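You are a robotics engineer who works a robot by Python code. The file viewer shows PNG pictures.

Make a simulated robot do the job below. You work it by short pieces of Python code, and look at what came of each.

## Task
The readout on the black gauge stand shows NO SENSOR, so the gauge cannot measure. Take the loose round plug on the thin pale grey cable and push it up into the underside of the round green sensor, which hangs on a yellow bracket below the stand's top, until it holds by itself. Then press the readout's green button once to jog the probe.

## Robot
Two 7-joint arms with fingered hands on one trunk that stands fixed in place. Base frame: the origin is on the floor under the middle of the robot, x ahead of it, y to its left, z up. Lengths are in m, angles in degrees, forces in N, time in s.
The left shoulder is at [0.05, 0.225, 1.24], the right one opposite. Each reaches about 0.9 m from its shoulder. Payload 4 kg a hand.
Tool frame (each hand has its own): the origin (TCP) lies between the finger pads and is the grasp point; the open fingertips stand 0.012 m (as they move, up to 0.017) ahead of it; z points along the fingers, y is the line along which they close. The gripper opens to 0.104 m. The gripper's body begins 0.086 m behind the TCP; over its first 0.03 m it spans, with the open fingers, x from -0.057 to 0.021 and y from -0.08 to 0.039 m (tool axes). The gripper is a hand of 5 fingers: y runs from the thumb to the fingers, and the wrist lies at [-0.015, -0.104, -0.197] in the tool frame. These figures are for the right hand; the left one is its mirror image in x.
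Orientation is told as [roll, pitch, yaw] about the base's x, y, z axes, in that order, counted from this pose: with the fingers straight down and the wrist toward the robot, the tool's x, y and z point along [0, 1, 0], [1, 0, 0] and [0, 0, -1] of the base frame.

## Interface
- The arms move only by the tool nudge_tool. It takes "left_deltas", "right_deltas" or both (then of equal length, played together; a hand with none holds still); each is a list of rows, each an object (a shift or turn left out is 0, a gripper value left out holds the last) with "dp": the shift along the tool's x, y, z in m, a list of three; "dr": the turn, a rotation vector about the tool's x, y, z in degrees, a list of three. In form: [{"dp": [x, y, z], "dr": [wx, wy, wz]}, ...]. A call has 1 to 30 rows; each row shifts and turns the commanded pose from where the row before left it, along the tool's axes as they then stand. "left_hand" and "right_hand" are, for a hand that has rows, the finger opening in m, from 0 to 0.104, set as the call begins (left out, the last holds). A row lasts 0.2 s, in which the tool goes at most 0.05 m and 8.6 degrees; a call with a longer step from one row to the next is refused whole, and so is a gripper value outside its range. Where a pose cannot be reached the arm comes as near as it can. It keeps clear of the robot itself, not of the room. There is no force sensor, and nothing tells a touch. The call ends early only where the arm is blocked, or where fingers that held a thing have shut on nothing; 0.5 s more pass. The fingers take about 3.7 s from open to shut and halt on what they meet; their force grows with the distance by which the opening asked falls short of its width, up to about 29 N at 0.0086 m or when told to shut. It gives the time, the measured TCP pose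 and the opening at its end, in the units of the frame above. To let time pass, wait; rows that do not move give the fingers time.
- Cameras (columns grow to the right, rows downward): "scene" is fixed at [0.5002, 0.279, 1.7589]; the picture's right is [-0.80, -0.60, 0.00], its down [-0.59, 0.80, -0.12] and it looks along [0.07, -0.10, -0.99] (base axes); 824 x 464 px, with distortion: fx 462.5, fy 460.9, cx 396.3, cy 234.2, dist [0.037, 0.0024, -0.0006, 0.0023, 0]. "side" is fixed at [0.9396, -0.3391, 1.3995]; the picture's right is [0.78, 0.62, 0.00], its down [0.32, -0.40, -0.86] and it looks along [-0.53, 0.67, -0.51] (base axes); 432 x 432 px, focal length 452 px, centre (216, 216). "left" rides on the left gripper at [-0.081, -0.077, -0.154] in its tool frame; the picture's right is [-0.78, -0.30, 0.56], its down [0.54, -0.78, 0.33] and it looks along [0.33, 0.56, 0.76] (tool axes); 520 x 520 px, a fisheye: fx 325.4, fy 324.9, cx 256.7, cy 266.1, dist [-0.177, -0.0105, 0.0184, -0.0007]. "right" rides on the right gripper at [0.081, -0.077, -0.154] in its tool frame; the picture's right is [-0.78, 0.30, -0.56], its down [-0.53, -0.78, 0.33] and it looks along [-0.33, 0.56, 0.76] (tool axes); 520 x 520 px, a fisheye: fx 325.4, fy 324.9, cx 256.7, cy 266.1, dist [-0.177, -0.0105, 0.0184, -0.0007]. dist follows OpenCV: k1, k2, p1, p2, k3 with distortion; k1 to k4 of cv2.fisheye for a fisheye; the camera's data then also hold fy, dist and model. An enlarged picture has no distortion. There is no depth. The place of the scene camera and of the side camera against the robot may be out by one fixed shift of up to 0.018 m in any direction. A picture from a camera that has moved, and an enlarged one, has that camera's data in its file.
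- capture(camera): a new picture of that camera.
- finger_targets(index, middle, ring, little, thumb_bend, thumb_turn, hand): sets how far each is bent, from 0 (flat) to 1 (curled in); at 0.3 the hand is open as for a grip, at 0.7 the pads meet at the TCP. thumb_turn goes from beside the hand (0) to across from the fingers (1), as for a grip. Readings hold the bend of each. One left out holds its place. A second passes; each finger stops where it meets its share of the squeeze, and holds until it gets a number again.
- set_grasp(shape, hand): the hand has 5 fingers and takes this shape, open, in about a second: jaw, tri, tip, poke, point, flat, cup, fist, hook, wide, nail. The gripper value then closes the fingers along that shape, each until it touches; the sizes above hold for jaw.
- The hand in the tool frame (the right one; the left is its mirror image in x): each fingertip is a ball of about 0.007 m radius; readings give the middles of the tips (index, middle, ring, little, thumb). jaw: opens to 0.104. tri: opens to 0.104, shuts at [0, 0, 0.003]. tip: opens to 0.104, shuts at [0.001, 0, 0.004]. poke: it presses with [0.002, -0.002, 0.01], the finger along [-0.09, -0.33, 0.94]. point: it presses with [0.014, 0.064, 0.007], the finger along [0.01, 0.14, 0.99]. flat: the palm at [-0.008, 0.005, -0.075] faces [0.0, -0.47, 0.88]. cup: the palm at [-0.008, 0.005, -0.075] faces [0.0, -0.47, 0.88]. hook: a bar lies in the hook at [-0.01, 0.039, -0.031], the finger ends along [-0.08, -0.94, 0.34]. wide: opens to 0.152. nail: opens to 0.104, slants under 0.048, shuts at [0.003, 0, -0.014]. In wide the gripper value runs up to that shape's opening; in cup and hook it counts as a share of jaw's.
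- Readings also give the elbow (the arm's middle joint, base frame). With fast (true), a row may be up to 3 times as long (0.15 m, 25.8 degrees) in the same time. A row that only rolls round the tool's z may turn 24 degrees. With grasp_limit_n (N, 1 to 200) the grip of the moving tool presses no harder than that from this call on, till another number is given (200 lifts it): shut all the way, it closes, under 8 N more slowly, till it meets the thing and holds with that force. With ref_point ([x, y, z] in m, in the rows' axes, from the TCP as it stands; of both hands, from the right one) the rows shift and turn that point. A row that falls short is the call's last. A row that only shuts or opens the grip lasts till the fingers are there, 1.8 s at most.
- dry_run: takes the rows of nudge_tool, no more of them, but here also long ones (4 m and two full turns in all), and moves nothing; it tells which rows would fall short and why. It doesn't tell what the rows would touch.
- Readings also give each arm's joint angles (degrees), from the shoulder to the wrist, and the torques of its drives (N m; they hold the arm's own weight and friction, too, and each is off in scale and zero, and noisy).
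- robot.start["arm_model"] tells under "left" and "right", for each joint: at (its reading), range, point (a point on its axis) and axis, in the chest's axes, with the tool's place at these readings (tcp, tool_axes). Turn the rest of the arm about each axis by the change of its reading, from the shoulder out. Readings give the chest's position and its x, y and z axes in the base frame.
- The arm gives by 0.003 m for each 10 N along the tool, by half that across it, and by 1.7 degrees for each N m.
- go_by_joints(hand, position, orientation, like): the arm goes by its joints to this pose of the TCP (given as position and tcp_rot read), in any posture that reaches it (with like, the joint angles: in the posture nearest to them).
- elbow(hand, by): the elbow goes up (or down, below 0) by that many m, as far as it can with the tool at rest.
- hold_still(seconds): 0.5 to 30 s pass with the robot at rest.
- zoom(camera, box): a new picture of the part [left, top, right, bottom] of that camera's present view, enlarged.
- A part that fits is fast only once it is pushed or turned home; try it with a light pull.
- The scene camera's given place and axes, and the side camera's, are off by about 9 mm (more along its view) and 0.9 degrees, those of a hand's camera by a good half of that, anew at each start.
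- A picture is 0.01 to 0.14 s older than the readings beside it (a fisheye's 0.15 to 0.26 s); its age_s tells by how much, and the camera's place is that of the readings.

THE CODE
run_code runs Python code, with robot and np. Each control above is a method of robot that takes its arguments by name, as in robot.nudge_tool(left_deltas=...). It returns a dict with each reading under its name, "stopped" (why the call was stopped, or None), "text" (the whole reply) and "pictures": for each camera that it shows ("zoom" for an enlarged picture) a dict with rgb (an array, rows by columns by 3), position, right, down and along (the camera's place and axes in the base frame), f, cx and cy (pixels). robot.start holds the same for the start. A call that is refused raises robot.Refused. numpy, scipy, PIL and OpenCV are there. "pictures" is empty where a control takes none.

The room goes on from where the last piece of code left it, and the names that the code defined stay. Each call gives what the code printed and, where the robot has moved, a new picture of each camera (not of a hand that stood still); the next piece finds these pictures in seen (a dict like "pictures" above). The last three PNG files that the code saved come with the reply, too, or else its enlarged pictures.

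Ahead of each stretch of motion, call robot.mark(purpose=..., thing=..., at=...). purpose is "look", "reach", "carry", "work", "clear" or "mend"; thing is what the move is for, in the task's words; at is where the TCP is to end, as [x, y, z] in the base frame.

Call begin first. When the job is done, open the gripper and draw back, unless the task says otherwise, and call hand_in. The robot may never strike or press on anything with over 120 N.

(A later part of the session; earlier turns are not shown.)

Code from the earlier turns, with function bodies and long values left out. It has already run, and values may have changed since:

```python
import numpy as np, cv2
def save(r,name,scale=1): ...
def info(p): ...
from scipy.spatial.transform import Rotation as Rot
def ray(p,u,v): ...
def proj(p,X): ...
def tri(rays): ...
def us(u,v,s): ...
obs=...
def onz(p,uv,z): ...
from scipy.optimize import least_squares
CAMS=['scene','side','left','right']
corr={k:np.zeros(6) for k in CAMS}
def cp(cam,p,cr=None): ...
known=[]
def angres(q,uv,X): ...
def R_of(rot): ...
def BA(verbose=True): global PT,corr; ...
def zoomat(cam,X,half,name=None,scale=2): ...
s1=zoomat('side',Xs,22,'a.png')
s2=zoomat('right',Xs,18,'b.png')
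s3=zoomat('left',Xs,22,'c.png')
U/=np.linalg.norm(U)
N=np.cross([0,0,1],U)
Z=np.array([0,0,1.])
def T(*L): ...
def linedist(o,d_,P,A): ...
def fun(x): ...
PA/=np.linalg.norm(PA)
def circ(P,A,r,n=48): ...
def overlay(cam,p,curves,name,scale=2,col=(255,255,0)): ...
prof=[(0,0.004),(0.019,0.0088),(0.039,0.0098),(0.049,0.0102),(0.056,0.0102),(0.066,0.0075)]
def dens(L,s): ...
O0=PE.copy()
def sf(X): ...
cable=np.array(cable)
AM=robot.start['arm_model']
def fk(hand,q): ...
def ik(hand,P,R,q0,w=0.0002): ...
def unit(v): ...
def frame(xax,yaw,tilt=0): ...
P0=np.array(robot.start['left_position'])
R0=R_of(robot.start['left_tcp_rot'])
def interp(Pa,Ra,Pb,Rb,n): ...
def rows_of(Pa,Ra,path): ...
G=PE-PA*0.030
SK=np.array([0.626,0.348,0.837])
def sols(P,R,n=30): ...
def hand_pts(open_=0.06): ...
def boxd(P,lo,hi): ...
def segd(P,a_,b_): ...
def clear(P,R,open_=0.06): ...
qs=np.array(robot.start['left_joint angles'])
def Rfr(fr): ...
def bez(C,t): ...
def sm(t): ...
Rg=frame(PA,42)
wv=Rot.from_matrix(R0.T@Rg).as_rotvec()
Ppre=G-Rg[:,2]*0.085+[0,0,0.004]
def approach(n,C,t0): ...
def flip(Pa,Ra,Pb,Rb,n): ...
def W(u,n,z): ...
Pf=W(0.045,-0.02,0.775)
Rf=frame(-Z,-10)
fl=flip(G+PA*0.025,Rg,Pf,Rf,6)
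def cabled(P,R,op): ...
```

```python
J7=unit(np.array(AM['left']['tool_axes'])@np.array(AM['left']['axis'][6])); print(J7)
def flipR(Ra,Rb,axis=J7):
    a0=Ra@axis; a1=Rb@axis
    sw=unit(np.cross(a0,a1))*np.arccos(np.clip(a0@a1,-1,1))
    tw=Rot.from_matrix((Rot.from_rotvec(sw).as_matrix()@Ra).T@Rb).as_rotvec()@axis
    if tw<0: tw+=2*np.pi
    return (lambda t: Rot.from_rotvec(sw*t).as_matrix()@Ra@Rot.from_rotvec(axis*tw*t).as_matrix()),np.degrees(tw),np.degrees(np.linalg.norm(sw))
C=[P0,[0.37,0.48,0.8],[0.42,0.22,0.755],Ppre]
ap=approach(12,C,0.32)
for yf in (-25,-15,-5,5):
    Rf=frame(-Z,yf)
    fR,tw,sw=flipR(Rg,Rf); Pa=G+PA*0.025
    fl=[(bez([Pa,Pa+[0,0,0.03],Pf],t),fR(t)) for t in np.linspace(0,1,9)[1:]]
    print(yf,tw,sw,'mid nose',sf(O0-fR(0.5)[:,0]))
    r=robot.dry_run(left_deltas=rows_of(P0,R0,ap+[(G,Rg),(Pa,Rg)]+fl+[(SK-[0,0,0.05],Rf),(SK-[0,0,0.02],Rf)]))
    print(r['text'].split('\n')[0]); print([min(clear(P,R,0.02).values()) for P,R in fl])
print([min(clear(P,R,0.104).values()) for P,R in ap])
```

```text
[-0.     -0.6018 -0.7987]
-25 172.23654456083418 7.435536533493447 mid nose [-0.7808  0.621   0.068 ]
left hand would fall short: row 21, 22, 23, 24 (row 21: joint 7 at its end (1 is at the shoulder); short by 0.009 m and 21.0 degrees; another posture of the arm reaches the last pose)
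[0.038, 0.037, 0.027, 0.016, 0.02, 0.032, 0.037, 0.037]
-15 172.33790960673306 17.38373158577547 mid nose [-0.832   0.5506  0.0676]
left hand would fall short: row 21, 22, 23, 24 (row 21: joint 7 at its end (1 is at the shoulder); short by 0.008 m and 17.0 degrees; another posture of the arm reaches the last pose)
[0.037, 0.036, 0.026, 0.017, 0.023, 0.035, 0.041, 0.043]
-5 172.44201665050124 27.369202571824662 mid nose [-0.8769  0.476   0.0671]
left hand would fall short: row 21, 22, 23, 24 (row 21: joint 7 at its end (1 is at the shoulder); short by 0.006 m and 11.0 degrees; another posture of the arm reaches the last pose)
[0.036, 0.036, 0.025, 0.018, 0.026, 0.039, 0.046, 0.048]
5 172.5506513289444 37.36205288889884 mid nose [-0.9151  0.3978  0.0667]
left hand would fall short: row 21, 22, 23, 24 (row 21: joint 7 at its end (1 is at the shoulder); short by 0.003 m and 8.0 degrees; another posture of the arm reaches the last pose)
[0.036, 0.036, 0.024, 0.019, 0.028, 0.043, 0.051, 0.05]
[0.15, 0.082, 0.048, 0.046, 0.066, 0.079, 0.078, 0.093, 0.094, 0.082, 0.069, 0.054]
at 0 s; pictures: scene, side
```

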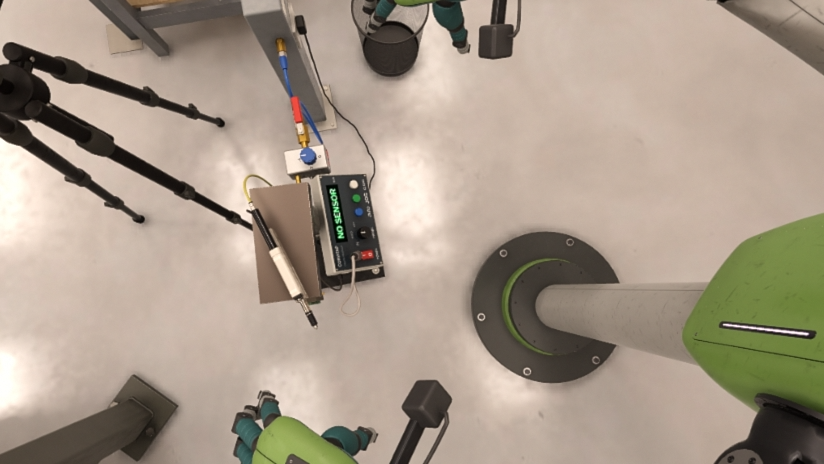

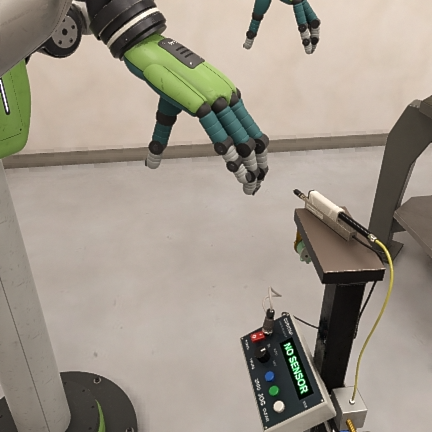

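```python
from scipy.optimize import minimize
import time
qB,er=ik('left',Ppre,Rg,np.array([8,24,-52,77,90,52,-137.])); print(qB,er)
SP=hand_pts(0.104)
def clr(P,R):
    Wp=P+SP[:,:3]@R.T; Ws=sf(Wp); r=SP[:,3]
    d1=np.minimum(boxd(Ws,[-0.135,-0.16,0.82],[0.09,-0.04,0.99]),segd(Ws,[0.06,-0.07,0.96],[0.125,-0.065,0.955])-0.012)
    d2=boxd(Ws,[-0.21,-0.1,0.6],[0.125,0.0,0.78])
    d3=np.minimum(segd(Wp,[0,0,0],[0,0,1.2])-0.1,segd(Wp,[0.62,0.0,1.2],[0.55,0.02,1.34])-0.08)
    return (np.minimum(np.minimum(d1,d2+0.04),d3)-r).min()
def ev(q1,verbose=False):
    L=0;A=0;pen=0;Pp,Rp=P0,R0
    for seg,(qa,qb) in enumerate(((qs,q1),(q1,qB))):
        for t in np.linspace(0,1,11 if seg==0 else 6)[1:]:
            P,R,pts=fk('left',qa+(qb-qa)*t); L+=np.linalg.norm(P-Pp); A+=np.arccos(np.clip((np.trace(R@Rp.T)-1)/2,-1,1)); Pp,Rp=P,R
            cl=clr(P,R); pen+=max(0,(0.09 if seg==0 else 0.05)-cl)**2
            if verbose: print(seg,P,round(cl,3),pts[3],pts[5],-R@J7)
    if verbose: print(L,np.degrees(A))
    return L+0.15*A+300*pen
t0=time.time()
bnds=[(-30,60),(15,100),(-90,30),(60,135),(50,125),(28,70),(-150,50)]
best=None
for x0 in ([0,50,-30,110,90,30,-80],[-10,30,-30,100,90,30,-110]):
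    o=minimize(ev,np.array(x0,float),method='SLSQP',bounds=bnds,options={'maxiter':60,'eps':0.05,'ftol':1e-7}) if False else minimize(lambda y:ev(y*50),np.array(x0)/50.,method='L-BFGS-B',bounds=[(a_/50,b_/50) for a_,b_ in bnds],options={'maxiter':30,'eps':1e-4,'maxfun':500})
    print(o.fun,(o.x*50).round(),time.time()-t0)
    if best is None or o.fun<best.fun: best=o
q1=best.x*50; ev(q1,True)
```

```text
[   6.3035   23.881   -51.7408   77.7216   91.5267   52.1661 -139.7454] 1.026761614189545e-05
1.0337652092119083 [  11.   77.  -57.  130.  125.   44. -111.] 2.399738311767578
1.0521782512266322 [   1.   72.  -47.  132.  125.   45. -128.] 5.183251142501831
0 [0.4757 0.4104 1.1738] 0.177 [0.0732 0.5617 1.3325] [0.3716 0.4249 1.3713] [ 0.5979  0.0085 -0.8015]
0 [0.4794 0.3843 1.1317] 0.134 [0.071  0.5668 1.3122] [0.3728 0.4324 1.3223] [ 0.6195 -0.1773 -0.7647]
0 [0.4827 0.3563 1.0967] 0.103 [0.0695 0.5705 1.2915] [0.3702 0.4345 1.2734] [ 0.6408 -0.3411 -0.6878]
0 [0.4862 0.3286 1.0689] 0.088 [0.0688 0.573  1.2705] [0.3638 0.431  1.2256] [ 0.6679 -0.4679 -0.5788]
0 [0.4899 0.3042 1.0472] 0.087 [0.0688 0.5742 1.2496] [0.3538 0.4222 1.1798] [ 0.7049 -0.5467 -0.4518]
0 [0.4933 0.2855 1.0295] 0.09 [0.0695 0.5741 1.2286] [0.3404 0.4084 1.137 ] [ 0.753  -0.5723 -0.3248]
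0 [0.4951 0.2743 1.0128] 0.088 [0.071  0.5727 1.208 ] [0.3238 0.3903 1.098 ] [ 0.8097 -0.5455 -0.2163]
0 [0.4931 0.2708 0.9944] 0.089 [0.0733 0.5701 1.1876] [0.3042 0.3688 1.0635] [ 0.8691 -0.4737 -0.1421]
0 [0.4849 0.2739 0.9722] 0.089 [0.0763 0.5662 1.1678] [0.2819 0.3447 1.034 ] [ 0.9229 -0.3682 -0.1125]
0 [0.4682 0.2815 0.9462] 0.09 [0.08   0.5613 1.1486] [0.2571 0.3191 1.0099] [ 0.9614 -0.2424 -0.1302]
1 [0.5021 0.289  0.9085] 0.066 [0.0895 0.538  1.089 ] [0.2843 0.3062 0.9562] [ 0.9838 -0.1664 -0.0664]
1 [0.5252 0.2875 0.8664] 0.055 [0.0961 0.504  1.0342] [0.3044 0.284  0.9023] [ 0.9957 -0.0898 -0.0244]
1 [0.5373 0.2748 0.8213] 0.057 [0.0995 0.4606 0.9863] [0.3166 0.2522 0.8496] [ 0.9998 -0.0191 -0.0039]
1 [0.539  0.2494 0.7758] 0.074 [0.1002 0.4092 0.9469] [0.32   0.2106 0.8004] [ 0.9992  0.0395 -0.0034]
1 [0.5307 0.2102 0.7328] 0.109 [0.0983 0.3516 0.9174] [0.3142 0.1595 0.7569] [ 0.9965  0.081  -0.02  ]
0.6000590021684776 163.73100329844917
at 0 s; pictures: none, as the robot has not moved
```

```python
def ev(q1,verbose=False):
    L=0;A=0;pen=0;Pp,Rp=P0,R0
    for seg,(qa,qb) in enumerate(((qs,q1),(q1,qB))):
        for t in np.linspace(0,1,13 if seg==0 else 6)[1:]:
            P,R,pts=fk('left',qa+(qb-qa)*t); L+=np.linalg.norm(P-Pp); A+=np.arccos(np.clip((np.trace(R@Rp.T)-1)/2,-1,1)); Pp,Rp=P,R
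            cl=clr(P,R); pen+=max(0,(0.115 if seg==0 else 0.05)-cl)**2
            if verbose: print(seg,P,round(cl,3),pts[3],pts[5],-R@J7)
    if verbose: print(L,np.degrees(A))
    return L+0.15*A+300*pen
bnds=[(-30,60),(15,72),(-90,30),(60,134),(50,132),(35,70),(-145,50)]
o=minimize(lambda y:ev(y*50),np.array([5,70,-55,130,125,45,-120])/50.,method='L-BFGS-B',bounds=[(a_/50,b_/50) for a_,b_ in bnds],options={'maxiter':60,'eps':1e-4,'maxfun':1000})
q1=o.x*50; print(q1); ev(q1,True)
P1,R1,_=fk('left',q1)
def rpy(R): return Rot.from_matrix(R@np.array([[0,1,0],[1,0,0],[0,0,-1.]])).as_euler('xyz',degrees=True)
print(P1,rpy(R1),np.abs(R_of(rpy(R1))-R1).max())
for dq in (-25,-12,12,25):
    q2,er=ik('left',P1,R1,q1+np.array([dq,0,-dq,0,0,0,0]))
    print(q2.round(),min(clr(*fk('left',qs+(q2-qs)*t)[:2]) for t in np.linspace(0,1,25)),max(segd(fk('left',qs+(q2-qs)*t)[0][None],P0,P1)[0] for t in np.linspace(0,1,25)))
q=q1
for P,R in interp(P1,R1,Ppre,Rg,6):
    q,er=ik('left',P,R,q); print(q.round(),round(clr(P,R),3))
```

```text
[  12.0908   72.      -49.4946  133.8501  132.       41.2874 -109.6537]
0 [0.4736 0.4096 1.1833] 0.186 [0.0734 0.5614 1.3337] [0.3693 0.4217 1.3808] [ 0.5957  0.0253 -0.8028]
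0 [0.4758 0.3832 1.1498] 0.151 [0.0714 0.5662 1.3146] [0.3701 0.4274 1.3419] [ 0.6143 -0.1472 -0.7752]
0 [0.4778 0.3549 1.1224] 0.124 [0.07   0.5699 1.2952] [0.3688 0.4289 1.3032] [ 0.6294 -0.3064 -0.7141]
0 [0.4802 0.3262 1.1011] 0.113 [0.0693 0.5725 1.2756] [0.3655 0.4262 1.265 ] [ 0.6453 -0.4418 -0.6233]
0 [0.4832 0.2989 1.0856] 0.115 [0.0693 0.574  1.2559] [0.3602 0.4195 1.2282] [ 0.6655 -0.5444 -0.5106]
0 [0.4869 0.2747 1.0745] 0.117 [0.07   0.5742 1.2361] [0.353  0.409  1.1931] [ 0.693  -0.6084 -0.3867]
0 [0.4911 0.2552 1.0663] 0.114 [0.0714 0.5734 1.2165] [0.344  0.3949 1.1604] [ 0.729  -0.6315 -0.2643]
0 [0.495  0.2413 1.0585] 0.114 [0.0735 0.5713 1.197 ] [0.3331 0.3778 1.1304] [ 0.7728 -0.6152 -0.1562]
0 [0.4977 0.233  1.0491] 0.114 [0.0763 0.5682 1.1779] [0.3204 0.3581 1.1035] [ 0.8221 -0.5646 -0.0738]
0 [0.4977 0.2298 1.036 ] 0.115 [0.0798 0.564  1.1591] [0.3061 0.3364 1.0801] [ 0.8726 -0.4877 -0.026 ]
0 [0.4935 0.2302 1.0182] 0.118 [0.0838 0.5587 1.1409] [0.2902 0.3134 1.0602] [ 0.919  -0.394  -0.0175]
0 [0.4836 0.2328 0.9958] 0.124 [0.0885 0.5524 1.1232] [0.2727 0.2896 1.0441] [ 0.9549 -0.293  -0.0488]
1 [0.5202 0.2554 0.9479] 0.073 [0.0961 0.5273 1.0702] [0.3015 0.2822 0.9865] [ 0.9835 -0.1804 -0.0115]
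1 [0.542  0.2668 0.8941] 0.053 [0.1007 0.4935 1.0217] [0.3206 0.2659 0.9264] [ 0.9967 -0.0805  0.006 ]
1 [0.5499 0.2639 0.8378] 0.054 [0.1025 0.4522 0.9793] [0.3293 0.2401 0.8661] [ 1.     -0.0007  0.0077]
1 [0.5455 0.2452 0.7828] 0.074 [0.1015 0.4044 0.9441] [0.3271 0.2045 0.8086] [ 0.9985  0.0542 -0.0022]
1 [0.5307 0.2102 0.7328] 0.109 [0.0983 0.3516 0.9174] [0.3142 0.1595 0.7569] [ 0.9965  0.081  -0.02  ]
0.6310334878794746 176.6699014284781
[0.4836 0.2328 0.9958] [ 46.3481 -39.066  -52.4102] 4.440892098500626e-16
[  -3.   66.  -32.  134.  137.   35. -119.] 0.11383066553613692 0.04340543818343411
[   4.   69.  -40.  134.  134.   38. -114.] 0.11298979379441551 0.04102796623223902
[  22.   74.  -61.  134.  131.   44. -106.] 0.1111458640361559 0.03726564461488477
[  34.   75.  -74.  134.  130.   47. -103.] 0.11012815566938676 0.036426048740605135
[  12.   64.  -54.  129.  129.   45. -120.] 0.111
[  12.   57.  -57.  122.  124.   49. -128.] 0.111
[  12.   50.  -60.  114.  119.   52. -133.] 0.113
[  13.   43.  -63.  104.  113.   55. -137.] 0.112
[  14.   36.  -65.   92.  108.   58. -138.] 0.11
[  15.   28.  -67.   78.  102.   62. -138.] 0.109
at 0 s; pictures: none, as the robot has not moved
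```

```python
robot.mark(purpose='reach',thing='loose round plug',at=G.tolist())
r=robot.set_grasp(shape='tri',hand='left')
r=robot.go_by_joints(hand='left',position=P1.tolist(),orientation=rpy(R1).tolist(),like=q1.tolist())
print(r['text'])
Pc=np.array(r['left_position']); Rc=R_of(r['left_tcp_rot'])
for yf in (-15,0,15):
    Rf=frame(-Z,yf)
    fR,tw,sw=flipR(Rg,Rf); Pa=G+PA*0.025
    fl=[(bez([Pa,Pa+[0,0,0.03],Pf],t),fR(t)) for t in np.linspace(0,1,9)[1:]]
    print(yf,robot.dry_run(left_deltas=rows_of(Pc,Rc,[(Ppre,Rg),(G,Rg),(Pa,Rg)]+fl+[(SK-[0,0,0.05],Rf),(SK-[0,0,0.02],Rf)]))['text'].split('\n')[0])
```

```text
time: 4.7
left_position: [0.4836, 0.2326, 0.9967]
left_tcp_rot: [46.3, -38.9, -52.1]
left_opening: 0.1021
left_shape: tri
left_bend: [0.31, 0.3, 0.95, 0.96, 0.3, 0.97]
left_fingertips: [[-0.0088, 0.0584, 0.0031], [0.009, 0.0596, 0.0037], [0.0251, -0.0072, -0.0552], [0.037, -0.0083, -0.0605], [0.0, -0.0603, 0.0015]]
left_joint angles: [12.9, 72.0, -50.1, 134.0, 132.9, 41.7, -110.5]
left_joint torques: [7.53, 11.18, 5.62, 4.97, -0.53, 0.36, 0.01]
left_elbow: [0.0889, 0.5534, 1.123]
right_position: [0.6466, 0.0004, 1.1818]
right_tcp_rot: [0.0, 0.1, 19.3]
right_opening: 0.1036
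right_shape: jaw
right_bend: [0.3, 0.3, 0.3, 0.3, 0.3, 0.97]
right_fingertips: [[0.0056, 0.0576, 0.0031], [-0.0116, 0.059, 0.004], [-0.028, 0.0589, 0.0002], [-0.0436, 0.0562, -0.0193], [0.0, -0.0587, 0.0018]]
right_joint angles: [82.4, 11.9, -52.9, 79.0, 50.6, -92.7, 33.2]
right_joint torques: [32.1, -0.26, 4.24, 2.74, -0.32, 0.78, -0.4]
right_elbow: [0.3947, -0.2799, 1.2067]
chest position: [0.0001, -0.0007, 1.2404]
chest axes: [[1.0, 0.0, 0.0], [0.0, 1.0, 0.0], [0.0, 0.0, 1.0]]
-15 every row is in reach
0 every row is in reach
15 every row is in reach
at 5 s; pictures: scene, left, side
```

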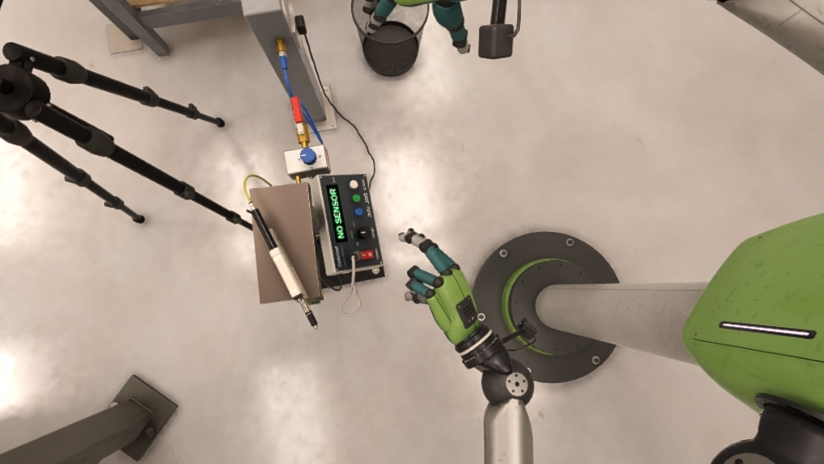

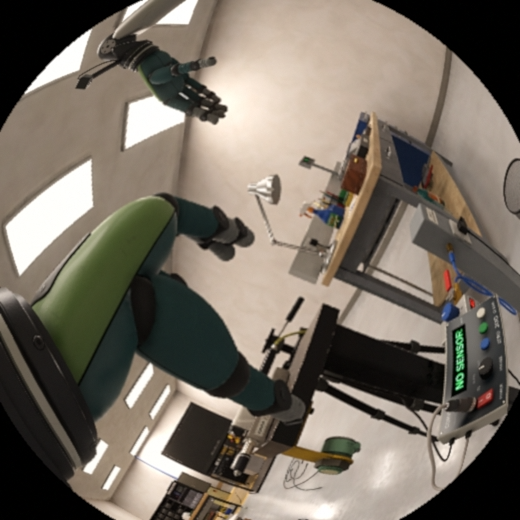

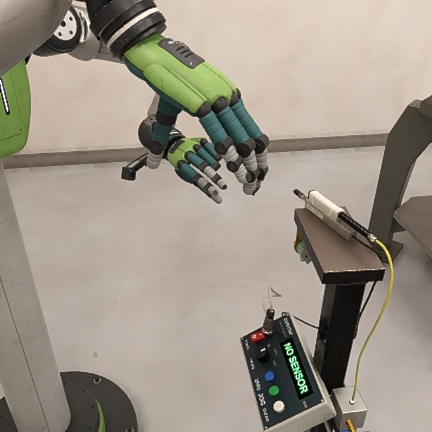

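```python
st1=r
t1=zoomat('left',[0.612,0.36,0.855],32,'a.png'); t2=zoomat('left',[0.59,0.27,0.70],36,'b.png'); t3=zoomat('left',[0.71,0.15,0.69],30,'c.png')
info(t1)
```

```text
{'position': array([0.2962, 0.2021, 0.9848]), 'right': array([ 0.1162, -0.367 , -0.9229]), 'down': array([ 0.0522,  0.9301, -0.3634]), 'along': array([ 0.9918, -0.006 ,  0.1273]), 'f': 1071.4, 'cx': -135.0, 'cy': -564.6, 'age_s': 0.234} (520, 520, 3)
at 5 s; pictures: a.png, b.png, c.png
```

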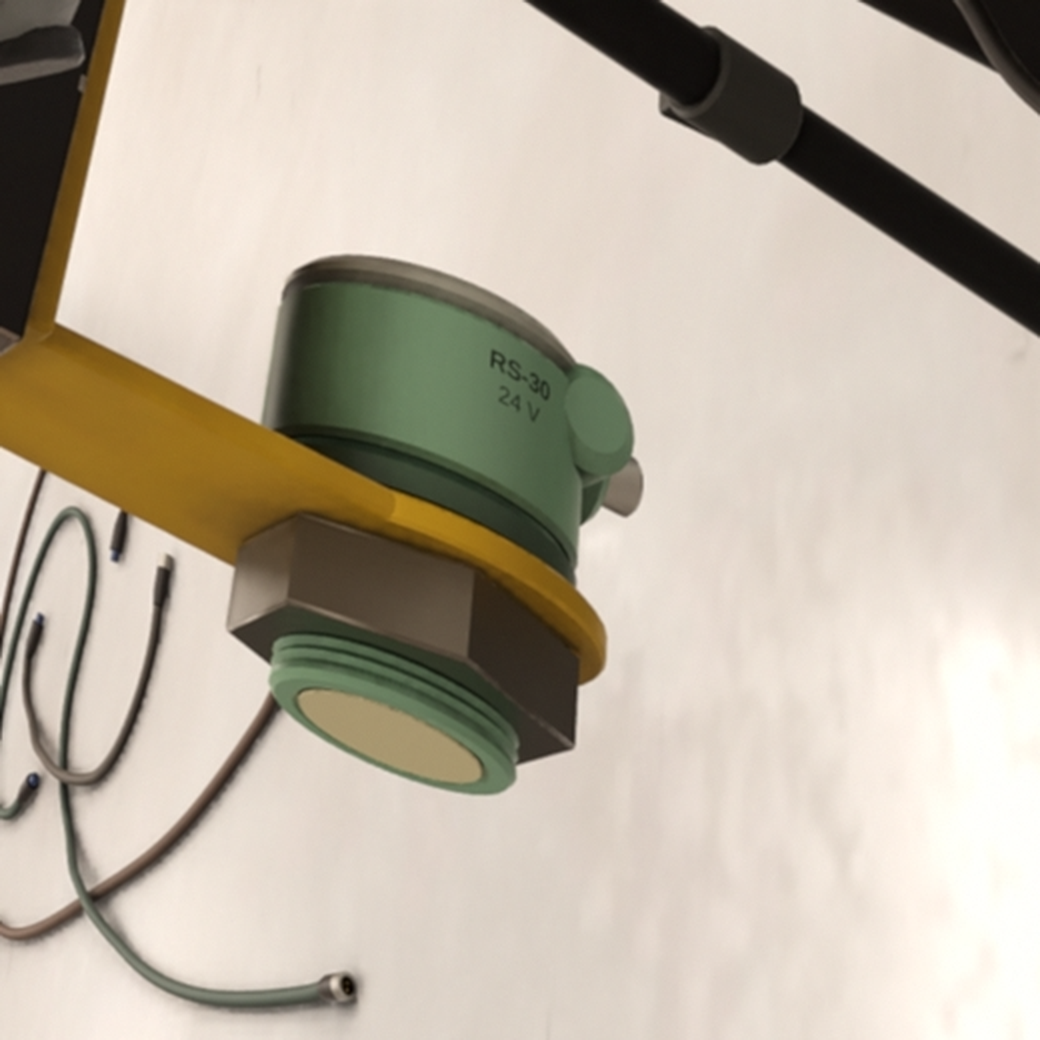

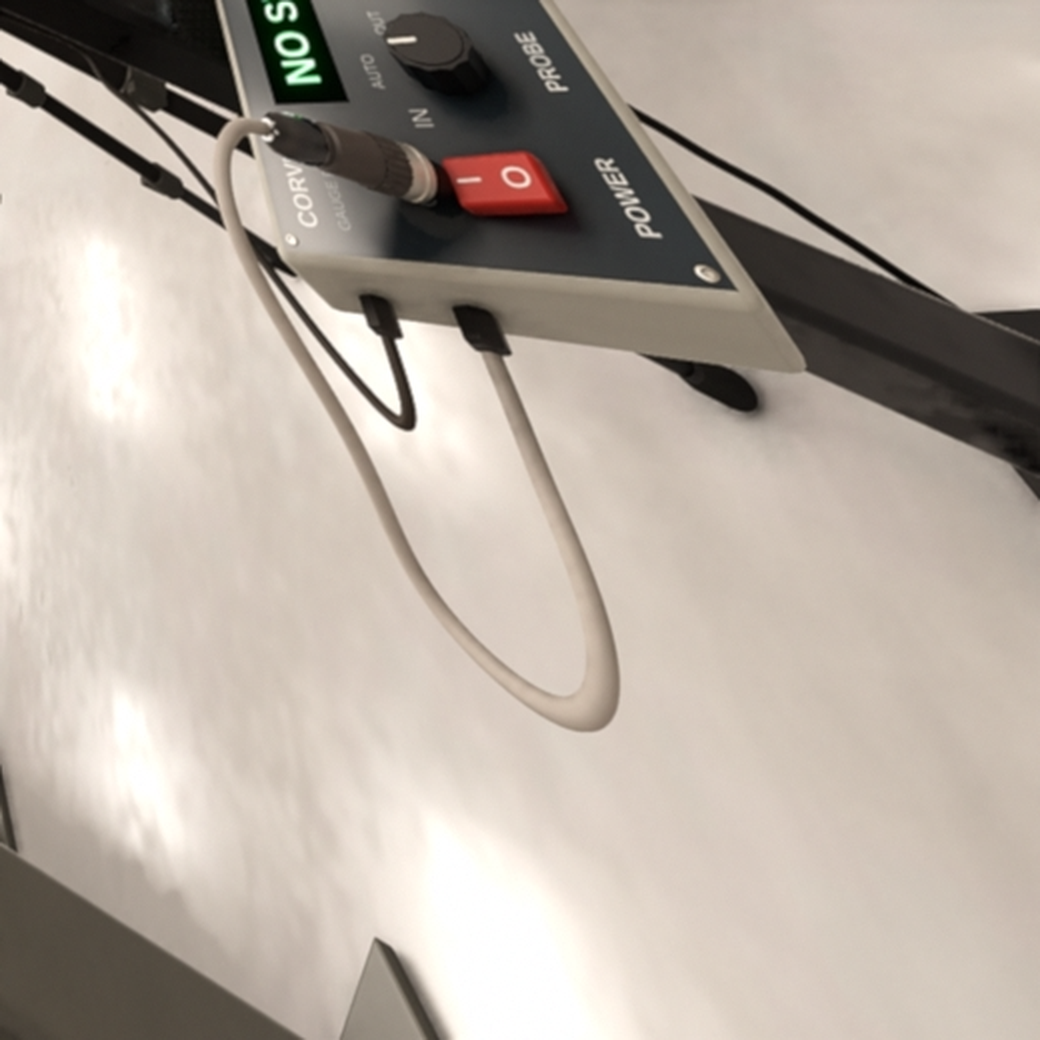

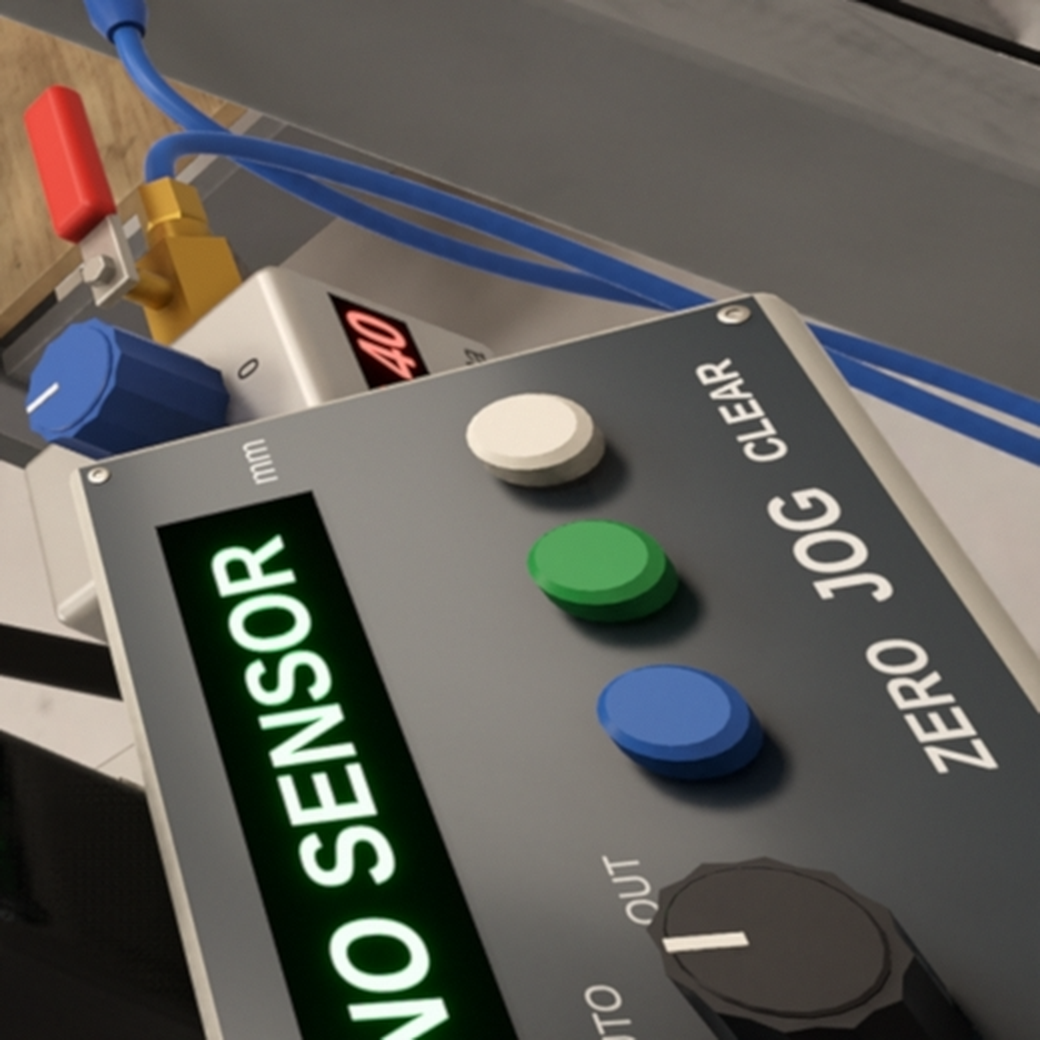

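```python
stc={}
def skey(cam,p): return (cam,)+tuple(np.round(p['position'],4))
def cp(cam,p,cr=None,sc=None):
    x=(corr if cr is None else cr)[cam]
    x=x+(stc if sc is None else sc).get(skey(cam,p),0)
    R=np.array([p['right'],p['down'],p['along']]).T
    U_,_,Vt=np.linalg.svd(R); R=U_@Vt
    R2=R@Rot.from_rotvec(x[:3]).as_matrix()
    q=dict(p); q['position']=np.array(p['position'])+R@x[3:]
    q['right'],q['down'],q['along']=R2.T
    return q
def BA(verbose=True):
    global corr,PT,stc
    names=list(obs)
    keys=sorted({skey(cm,p) for n in names for cm,p,uv in obs[n] if cm in('left','right')})
    X0=np.array([tri([ray(cp(cm,p),*uv) for cm,p,uv in obs[n]])[0] for n in names])
    x0=np.r_[np.concatenate([corr[k] for k in CAMS]),[0.245,0.048,0,0.1435,0.14,0],np.concatenate([stc.get(k,np.zeros(6)) for k in keys]),X0.ravel()]
    nk=30+6*len(keys)
    def un(x): return {k:x[6*i:6*i+6] for i,k in enumerate(CAMS)},{k:x[30+6*i:36+6*i] for i,k in enumerate(keys)},x[nk:].reshape(-1,3)
    def fun(x,ret=False):
        cr,sc,X=un(x); gp=x[24:30]; r=[];lab=[];cache={}
        def Q(cm,p):
            if id(p) not in cache: cache[id(p)]=cp(cm,p,cr,sc)
            return cache[id(p)]
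        def ar(q,uv,Xn):
            v=Xn-q['position']; v=np.array([v@q['right'],v@q['down'],v@q['along']]); v/=np.sqrt(v@v)
            w=np.array([(uv[0]-q['cx'])/q['f'],(uv[1]-q['cy'])/q['f'],1]); w/=np.sqrt(w@w)
            return (v-w)/0.0005
        for n,Xn in zip(names,X):
            for cm,p,uv in obs[n]: r.append(ar(Q(cm,p),uv,Xn));lab.append((n,cm,p['position']))
        for cm,p,uv,nm,an in known:
            R_,z_,da=gp[:3] if nm=='big' else gp[3:]
            t=np.radians(an)+da
            r.append(ar(Q(cm,p),uv,np.array([R_*np.cos(t),R_*np.sin(t),z_])));lab.append((nm,cm,an))
        if ret: return lab,r
        for k in CAMS:
            sr,st=(np.radians(0.6),0.012) if k in('scene','side') else (np.radians(0.4),0.003)
            r.append(cr[k][:3]/sr); r.append(cr[k][3:]/st)
        for k in keys: r.append(sc[k][:3]/np.radians(0.12)); r.append(sc[k][3:]/0.0006)
        return np.concatenate(r)
    s=least_squares(fun,x0,loss='soft_l1',f_scale=2.5,x_scale=0.01,max_nfev=25)
    corr,stc,X=un(s.x); PT=dict(zip(names,X))
    if verbose:
        for k in CAMS: print(k,np.degrees(corr[k][:3]),corr[k][3:])
        for k in keys: print(np.array(k[1:]),np.degrees(stc[k][:3]),stc[k][3:])
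        print(s.x[24:30],s.cost)
        for n in names: print(n,PT[n])
        for l,r in zip(*fun(s.x,True)):
            if np.linalg.norm(r)>2.5: print('res',l,r)
def add(cam,p,s,**kw):
    for n,uv in kw.items(): obs.setdefault(n,[]).append((cam,p,us(*uv,s)))
add('left',t2,2,S1=(292,239),S2=(707,273),O=(516,177),ent=(268,127))
add('left',t3,2,S3=(98,474),S4=(734,314),D1=(156,527),D2=(312,491),zero=(248,368),green=(593,555),blue=(668,706),white=(524,427))
add('side',s1,2,pin=(422,803),dot=(404,675)); add('left',t1,2,pin=(627,486)); add('right',s2,2,dot=(681,666))
add('left',t1,2,face=(390,735)); add('left',s3,2,face=(238,880))
BA()
```

```text
scene [-0.3997  0.1544  0.3318] [0.0183 0.0099 0.0241]
side [-0.4144 -0.1497 -0.2413] [-0.003   0.0034  0.0059]
left [ 0.1095 -0.1857 -0.9573] [-0.0013  0.0071  0.001 ]
right [-0.4069  0.2647 -0.4703] [ 0.0018 -0.0017  0.    ]
[0.2962 0.2021 0.9848] [ 0.1037  0.1044 -0.0749] [0.     0.     0.0001]
[0.4239 0.3321 1.3753] [-0.0923 -0.1245  0.0104] [-0.0001  0.0002 -0.0001]
[0.5456 0.053  1.3368] [-0.0341  0.0231 -0.0386] [ 0.0001 -0.0001  0.    ]
[0.2456 0.0441 0.0141 0.1437 0.1368 0.0059] 45.19428549091157
S1 [0.6086 0.3177 0.7086]
S2 [0.5423 0.2466 0.6522]
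O [0.5731 0.247  0.6776]
C1 [0.5766 0.3611 0.9408]
ent [0.593  0.2732 0.7471]
bolt [0.578  0.2647 0.0239]
C2 [0.7145 0.2166 0.9402]
S3 [0.7648 0.1729 0.7079]
S4 [0.6985 0.1015 0.6512]
D1 [0.7462 0.1805 0.7034]
D2 [0.7289 0.1617 0.6884]
zero [0.8119 0.1289 0.6566]
green [0.6767 0.1596 0.676 ]
blue [0.6524 0.1822 0.6762]
white [0.701  0.1372 0.6762]
pin [0.6174 0.3645 0.8244]
dot [0.6182 0.3538 0.8472]
face [0.5874 0.3911 0.8539]
res ('ent', 'right', array([0.5456, 0.053 , 1.3368])) [0.7216 3.3883 0.7491]
at 5 s; pictures: none, as the robot has not moved
```

```python
PE=np.array([0.5928,0.2734,0.7478]); G=PE-PA*0.0295
Ppre=G-Rg[:,2]*0.075+[0,0,0.003]
cmdP,cmdR=P1.copy(),R1.copy()
def brief(r):
    print('t',r['time'],'stopped',r['stopped'],'pos',r['left_position'],'rot',r['left_tcp_rot'],'open',r['left_opening'])
    print(' err mm',(np.array(r['left_position'])-cmdP)*1000,'deg',np.degrees(Rot.from_matrix(R_of(r['left_tcp_rot'])@cmdR.T).as_rotvec()))
    print(' q',r['left_joint angles'],'tau',r['left_joint torques']); print(' bend',r['left_bend'],'tips',[r['left_fingertips'][i] for i in (0,1,4)])
def go(path,**kw):
    global cmdP,cmdR,last
    rows=rows_of(cmdP,cmdR,path)
    r=robot.nudge_tool(left_deltas=rows,**kw)
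    cmdP,cmdR=path[-1][0].copy(),path[-1][1].copy(); last=r
    brief(r)
    if r['stopped'] or 'short' in r['text']: print(r['text'])
    return r
def ease(Pa,Ra,Pb,Rb,n,k=0.6):
    w=Rot.from_matrix(Ra.T@Rb).as_rotvec()
    return [(Pa+(Pb-Pa)*t,Ra@Rot.from_rotvec(w*t).as_matrix()) for t in [k*sm(t)+(1-k)*t for t in np.linspace(0,1,n+1)[1:]]]
r=go(ease(cmdP,cmdR,Ppre,Rg,14),left_hand=0.05)
```

```text
t 8.0 stopped None pos [0.5375, 0.2201, 0.7287] rot [84.5, -5.6, -48.3] open 0.0494
 err mm [ 0.9006  0.1659 -0.2338] deg [ 0.0691 -0.1419 -0.2852]
 q [14.7, 28.5, -65.7, 76.1, 100.6, 59.8, -136.7] tau [9.96, 4.22, 3.74, 5.43, -0.45, 0.57, -0.06]
 bend [0.51, 0.51, 0.95, 0.96, 0.52, 1.0] tips [[-0.0092, 0.0313, 0.0039], [0.0096, 0.0318, 0.0042], [0.0006, -0.0336, 0.003]]
at 8 s; pictures: scene, left, side
```

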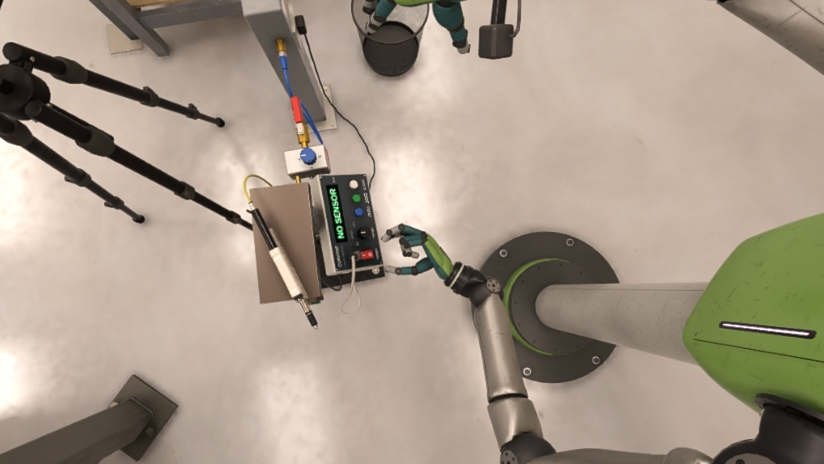

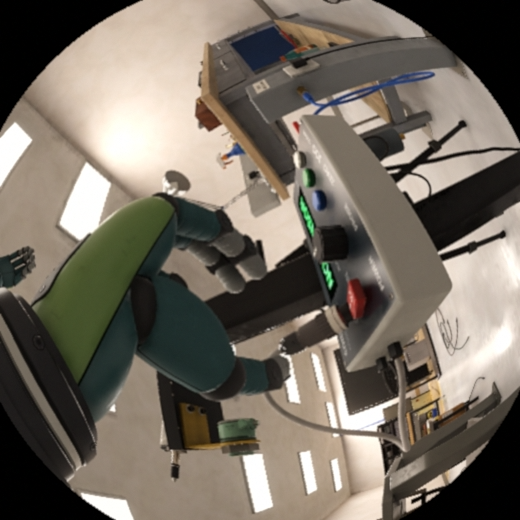

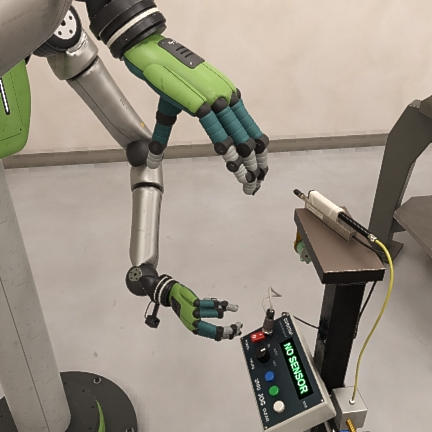

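```python
st2=r
u1=zoomat('left',[0.612,0.366,0.84],24,'a.png'); u2=zoomat('left',[0.585,0.27,0.705],60,'b.png'); u3=zoomat('side',(Ppre+G)/2,50,'c.png')
info(u1)
```

```text
{'position': array([0.3693, 0.1666, 0.6557]), 'right': array([ 0.213 ,  0.479 , -0.8516]), 'down': array([-0.2623,  0.8676,  0.4223]), 'along': array([0.9412, 0.1333, 0.3104]), 'f': 1939.9, 'cx': 331.9, 'cy': -884.7, 'age_s': 0.261} (520, 520, 3)
at 8 s; pictures: a.png, b.png, c.png
```

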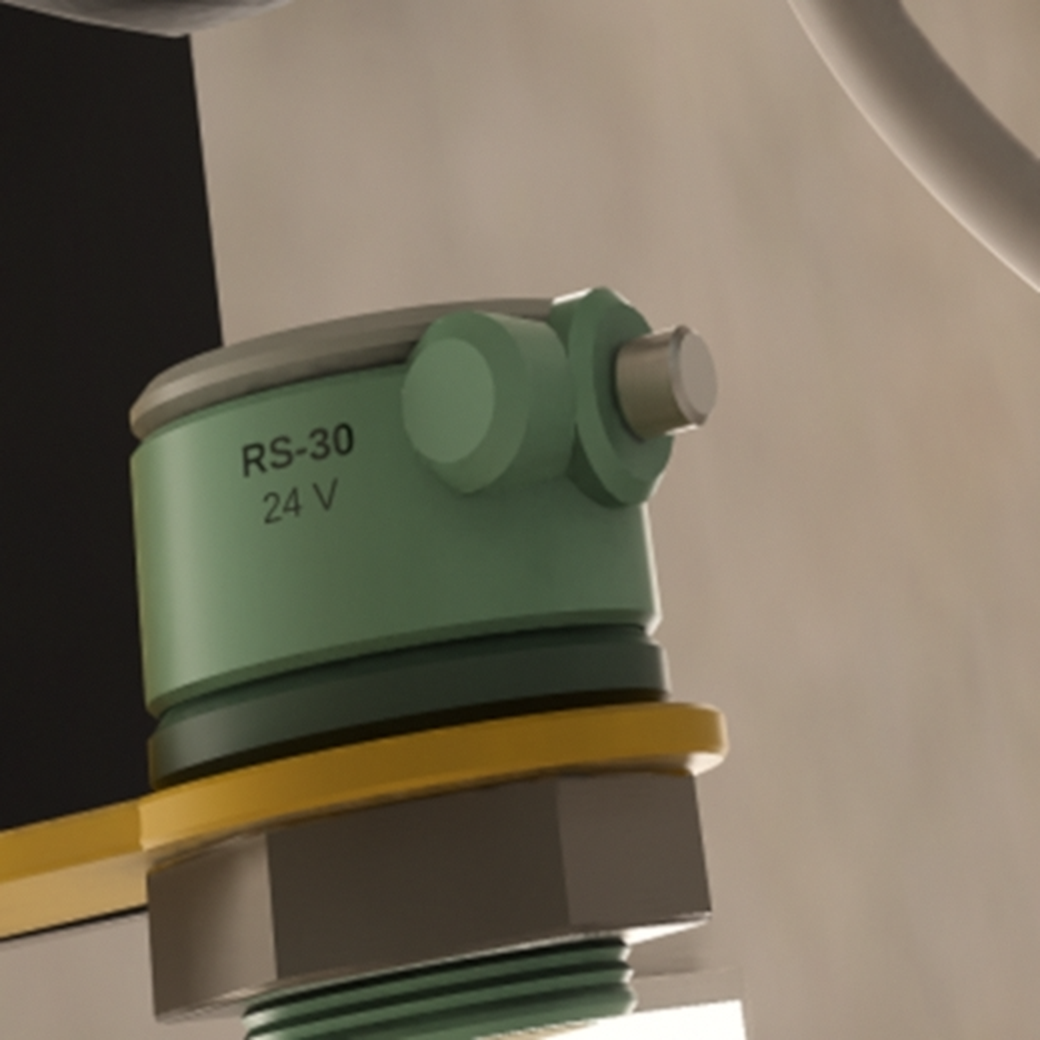

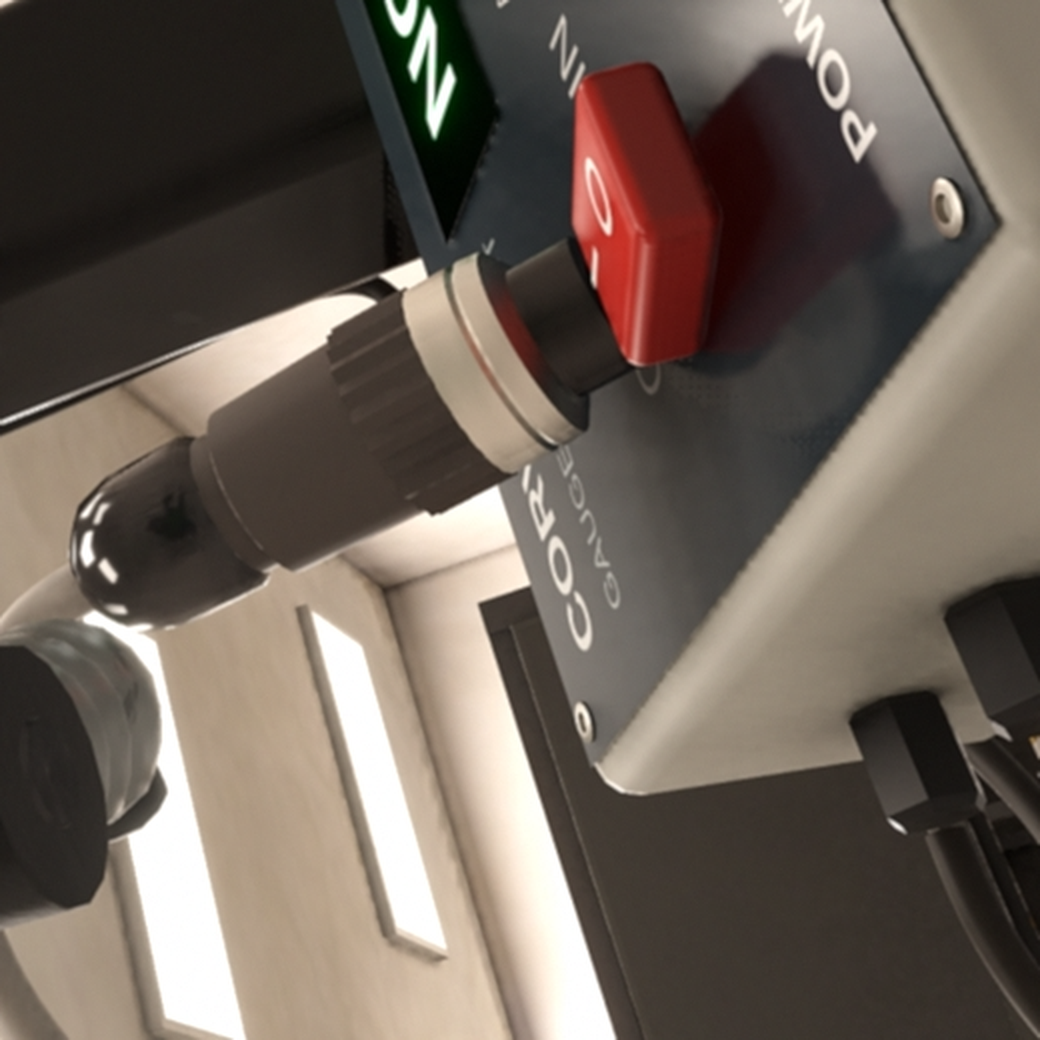

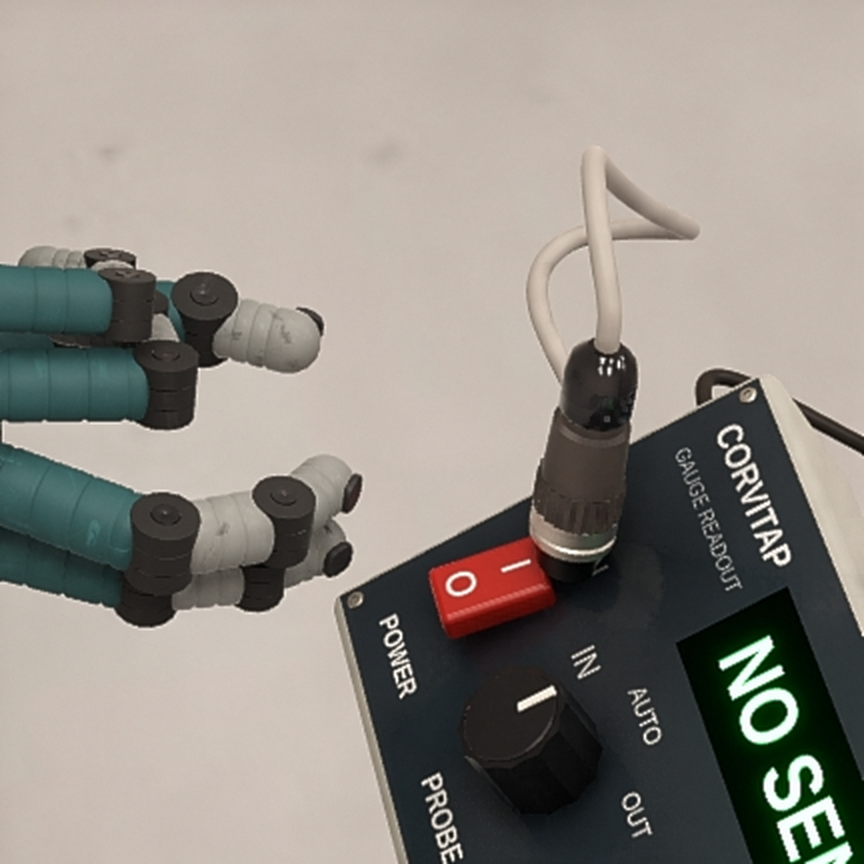

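```python
add('left',u2,2,S1=(584,720),S2=(947,207),O=(599,196)); add('left',u1,2,pin=(697,376))
obs.pop('ent')
BA()
def tipsW(r):
    return np.array(r['left_position'])+np.array(r['left_fingertips'])@R_of(r['left_tcp_rot']).T
def ball(cam,p,X,rad): return circ(X,unit(X-cp(cam,p)['position']),rad)
TW=tipsW(st2)[[0,1,4]]
u4=zoomat('left',TW.mean(0)*0.7+TW[2]*0.3,90); u5=zoomat('scene',(Ppre+G)/2,36)
for cam,p,nm,sc_ in (('left',u4,'a.png',2),('scene',u5,'b.png',2),('side',u3,'c.png',2)):
    overlay(cam,p,[ball(cam,p,X,0.0075) for X in TW]+[circ(PE-PA*s_,PA,r_) for s_,r_ in prof],nm,sc_)
```

```text
scene [-0.418   0.1788  0.3779] [0.018  0.009  0.0245]
side [-0.4434 -0.1008 -0.201 ] [-0.0038  0.0026  0.0057]
left [ 0.1304 -0.2266 -0.8541] [-0.0006  0.006   0.001 ]
right [-0.4595  0.2875 -0.4443] [ 0.002  -0.0019  0.    ]
[0.2962 0.2021 0.9848] [ 0.1347  0.057  -0.0499] [0.0002 0.0001 0.0001]
[0.3693 0.1666 0.6557] [ 0.0003 -0.0027  0.0179] [-0.0001 -0.      0.0001]
[0.4239 0.3321 1.3753] [-0.1201 -0.0755 -0.0272] [-0.0001  0.0001 -0.0001]
[0.5456 0.053  1.3368] [-0.0379  0.025  -0.0368] [ 0.0001 -0.0001  0.    ]
[0.2456 0.0448 0.0132 0.1436 0.1373 0.005 ] 34.77942292341558
S1 [0.6089 0.3169 0.7093]
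S2 [0.5426 0.246  0.6527]
O [0.5733 0.2463 0.6783]
C1 [0.5771 0.3602 0.9417]
bolt [0.5781 0.2642 0.0234]
C2 [0.7145 0.216  0.9409]
S3 [0.7648 0.1722 0.7085]
S4 [0.6985 0.1009 0.6519]
D1 [0.7461 0.1799 0.7041]
D2 [0.7289 0.161  0.6891]
zero [0.8117 0.1283 0.6575]
green [0.6767 0.159  0.6767]
blue [0.6525 0.1816 0.6769]
white [0.701  0.1366 0.6768]
pin [0.6178 0.3636 0.8248]
dot [0.6185 0.353  0.8479]
face [0.5879 0.3902 0.8543]
at 8 s; pictures: a.png, b.png, c.png
```

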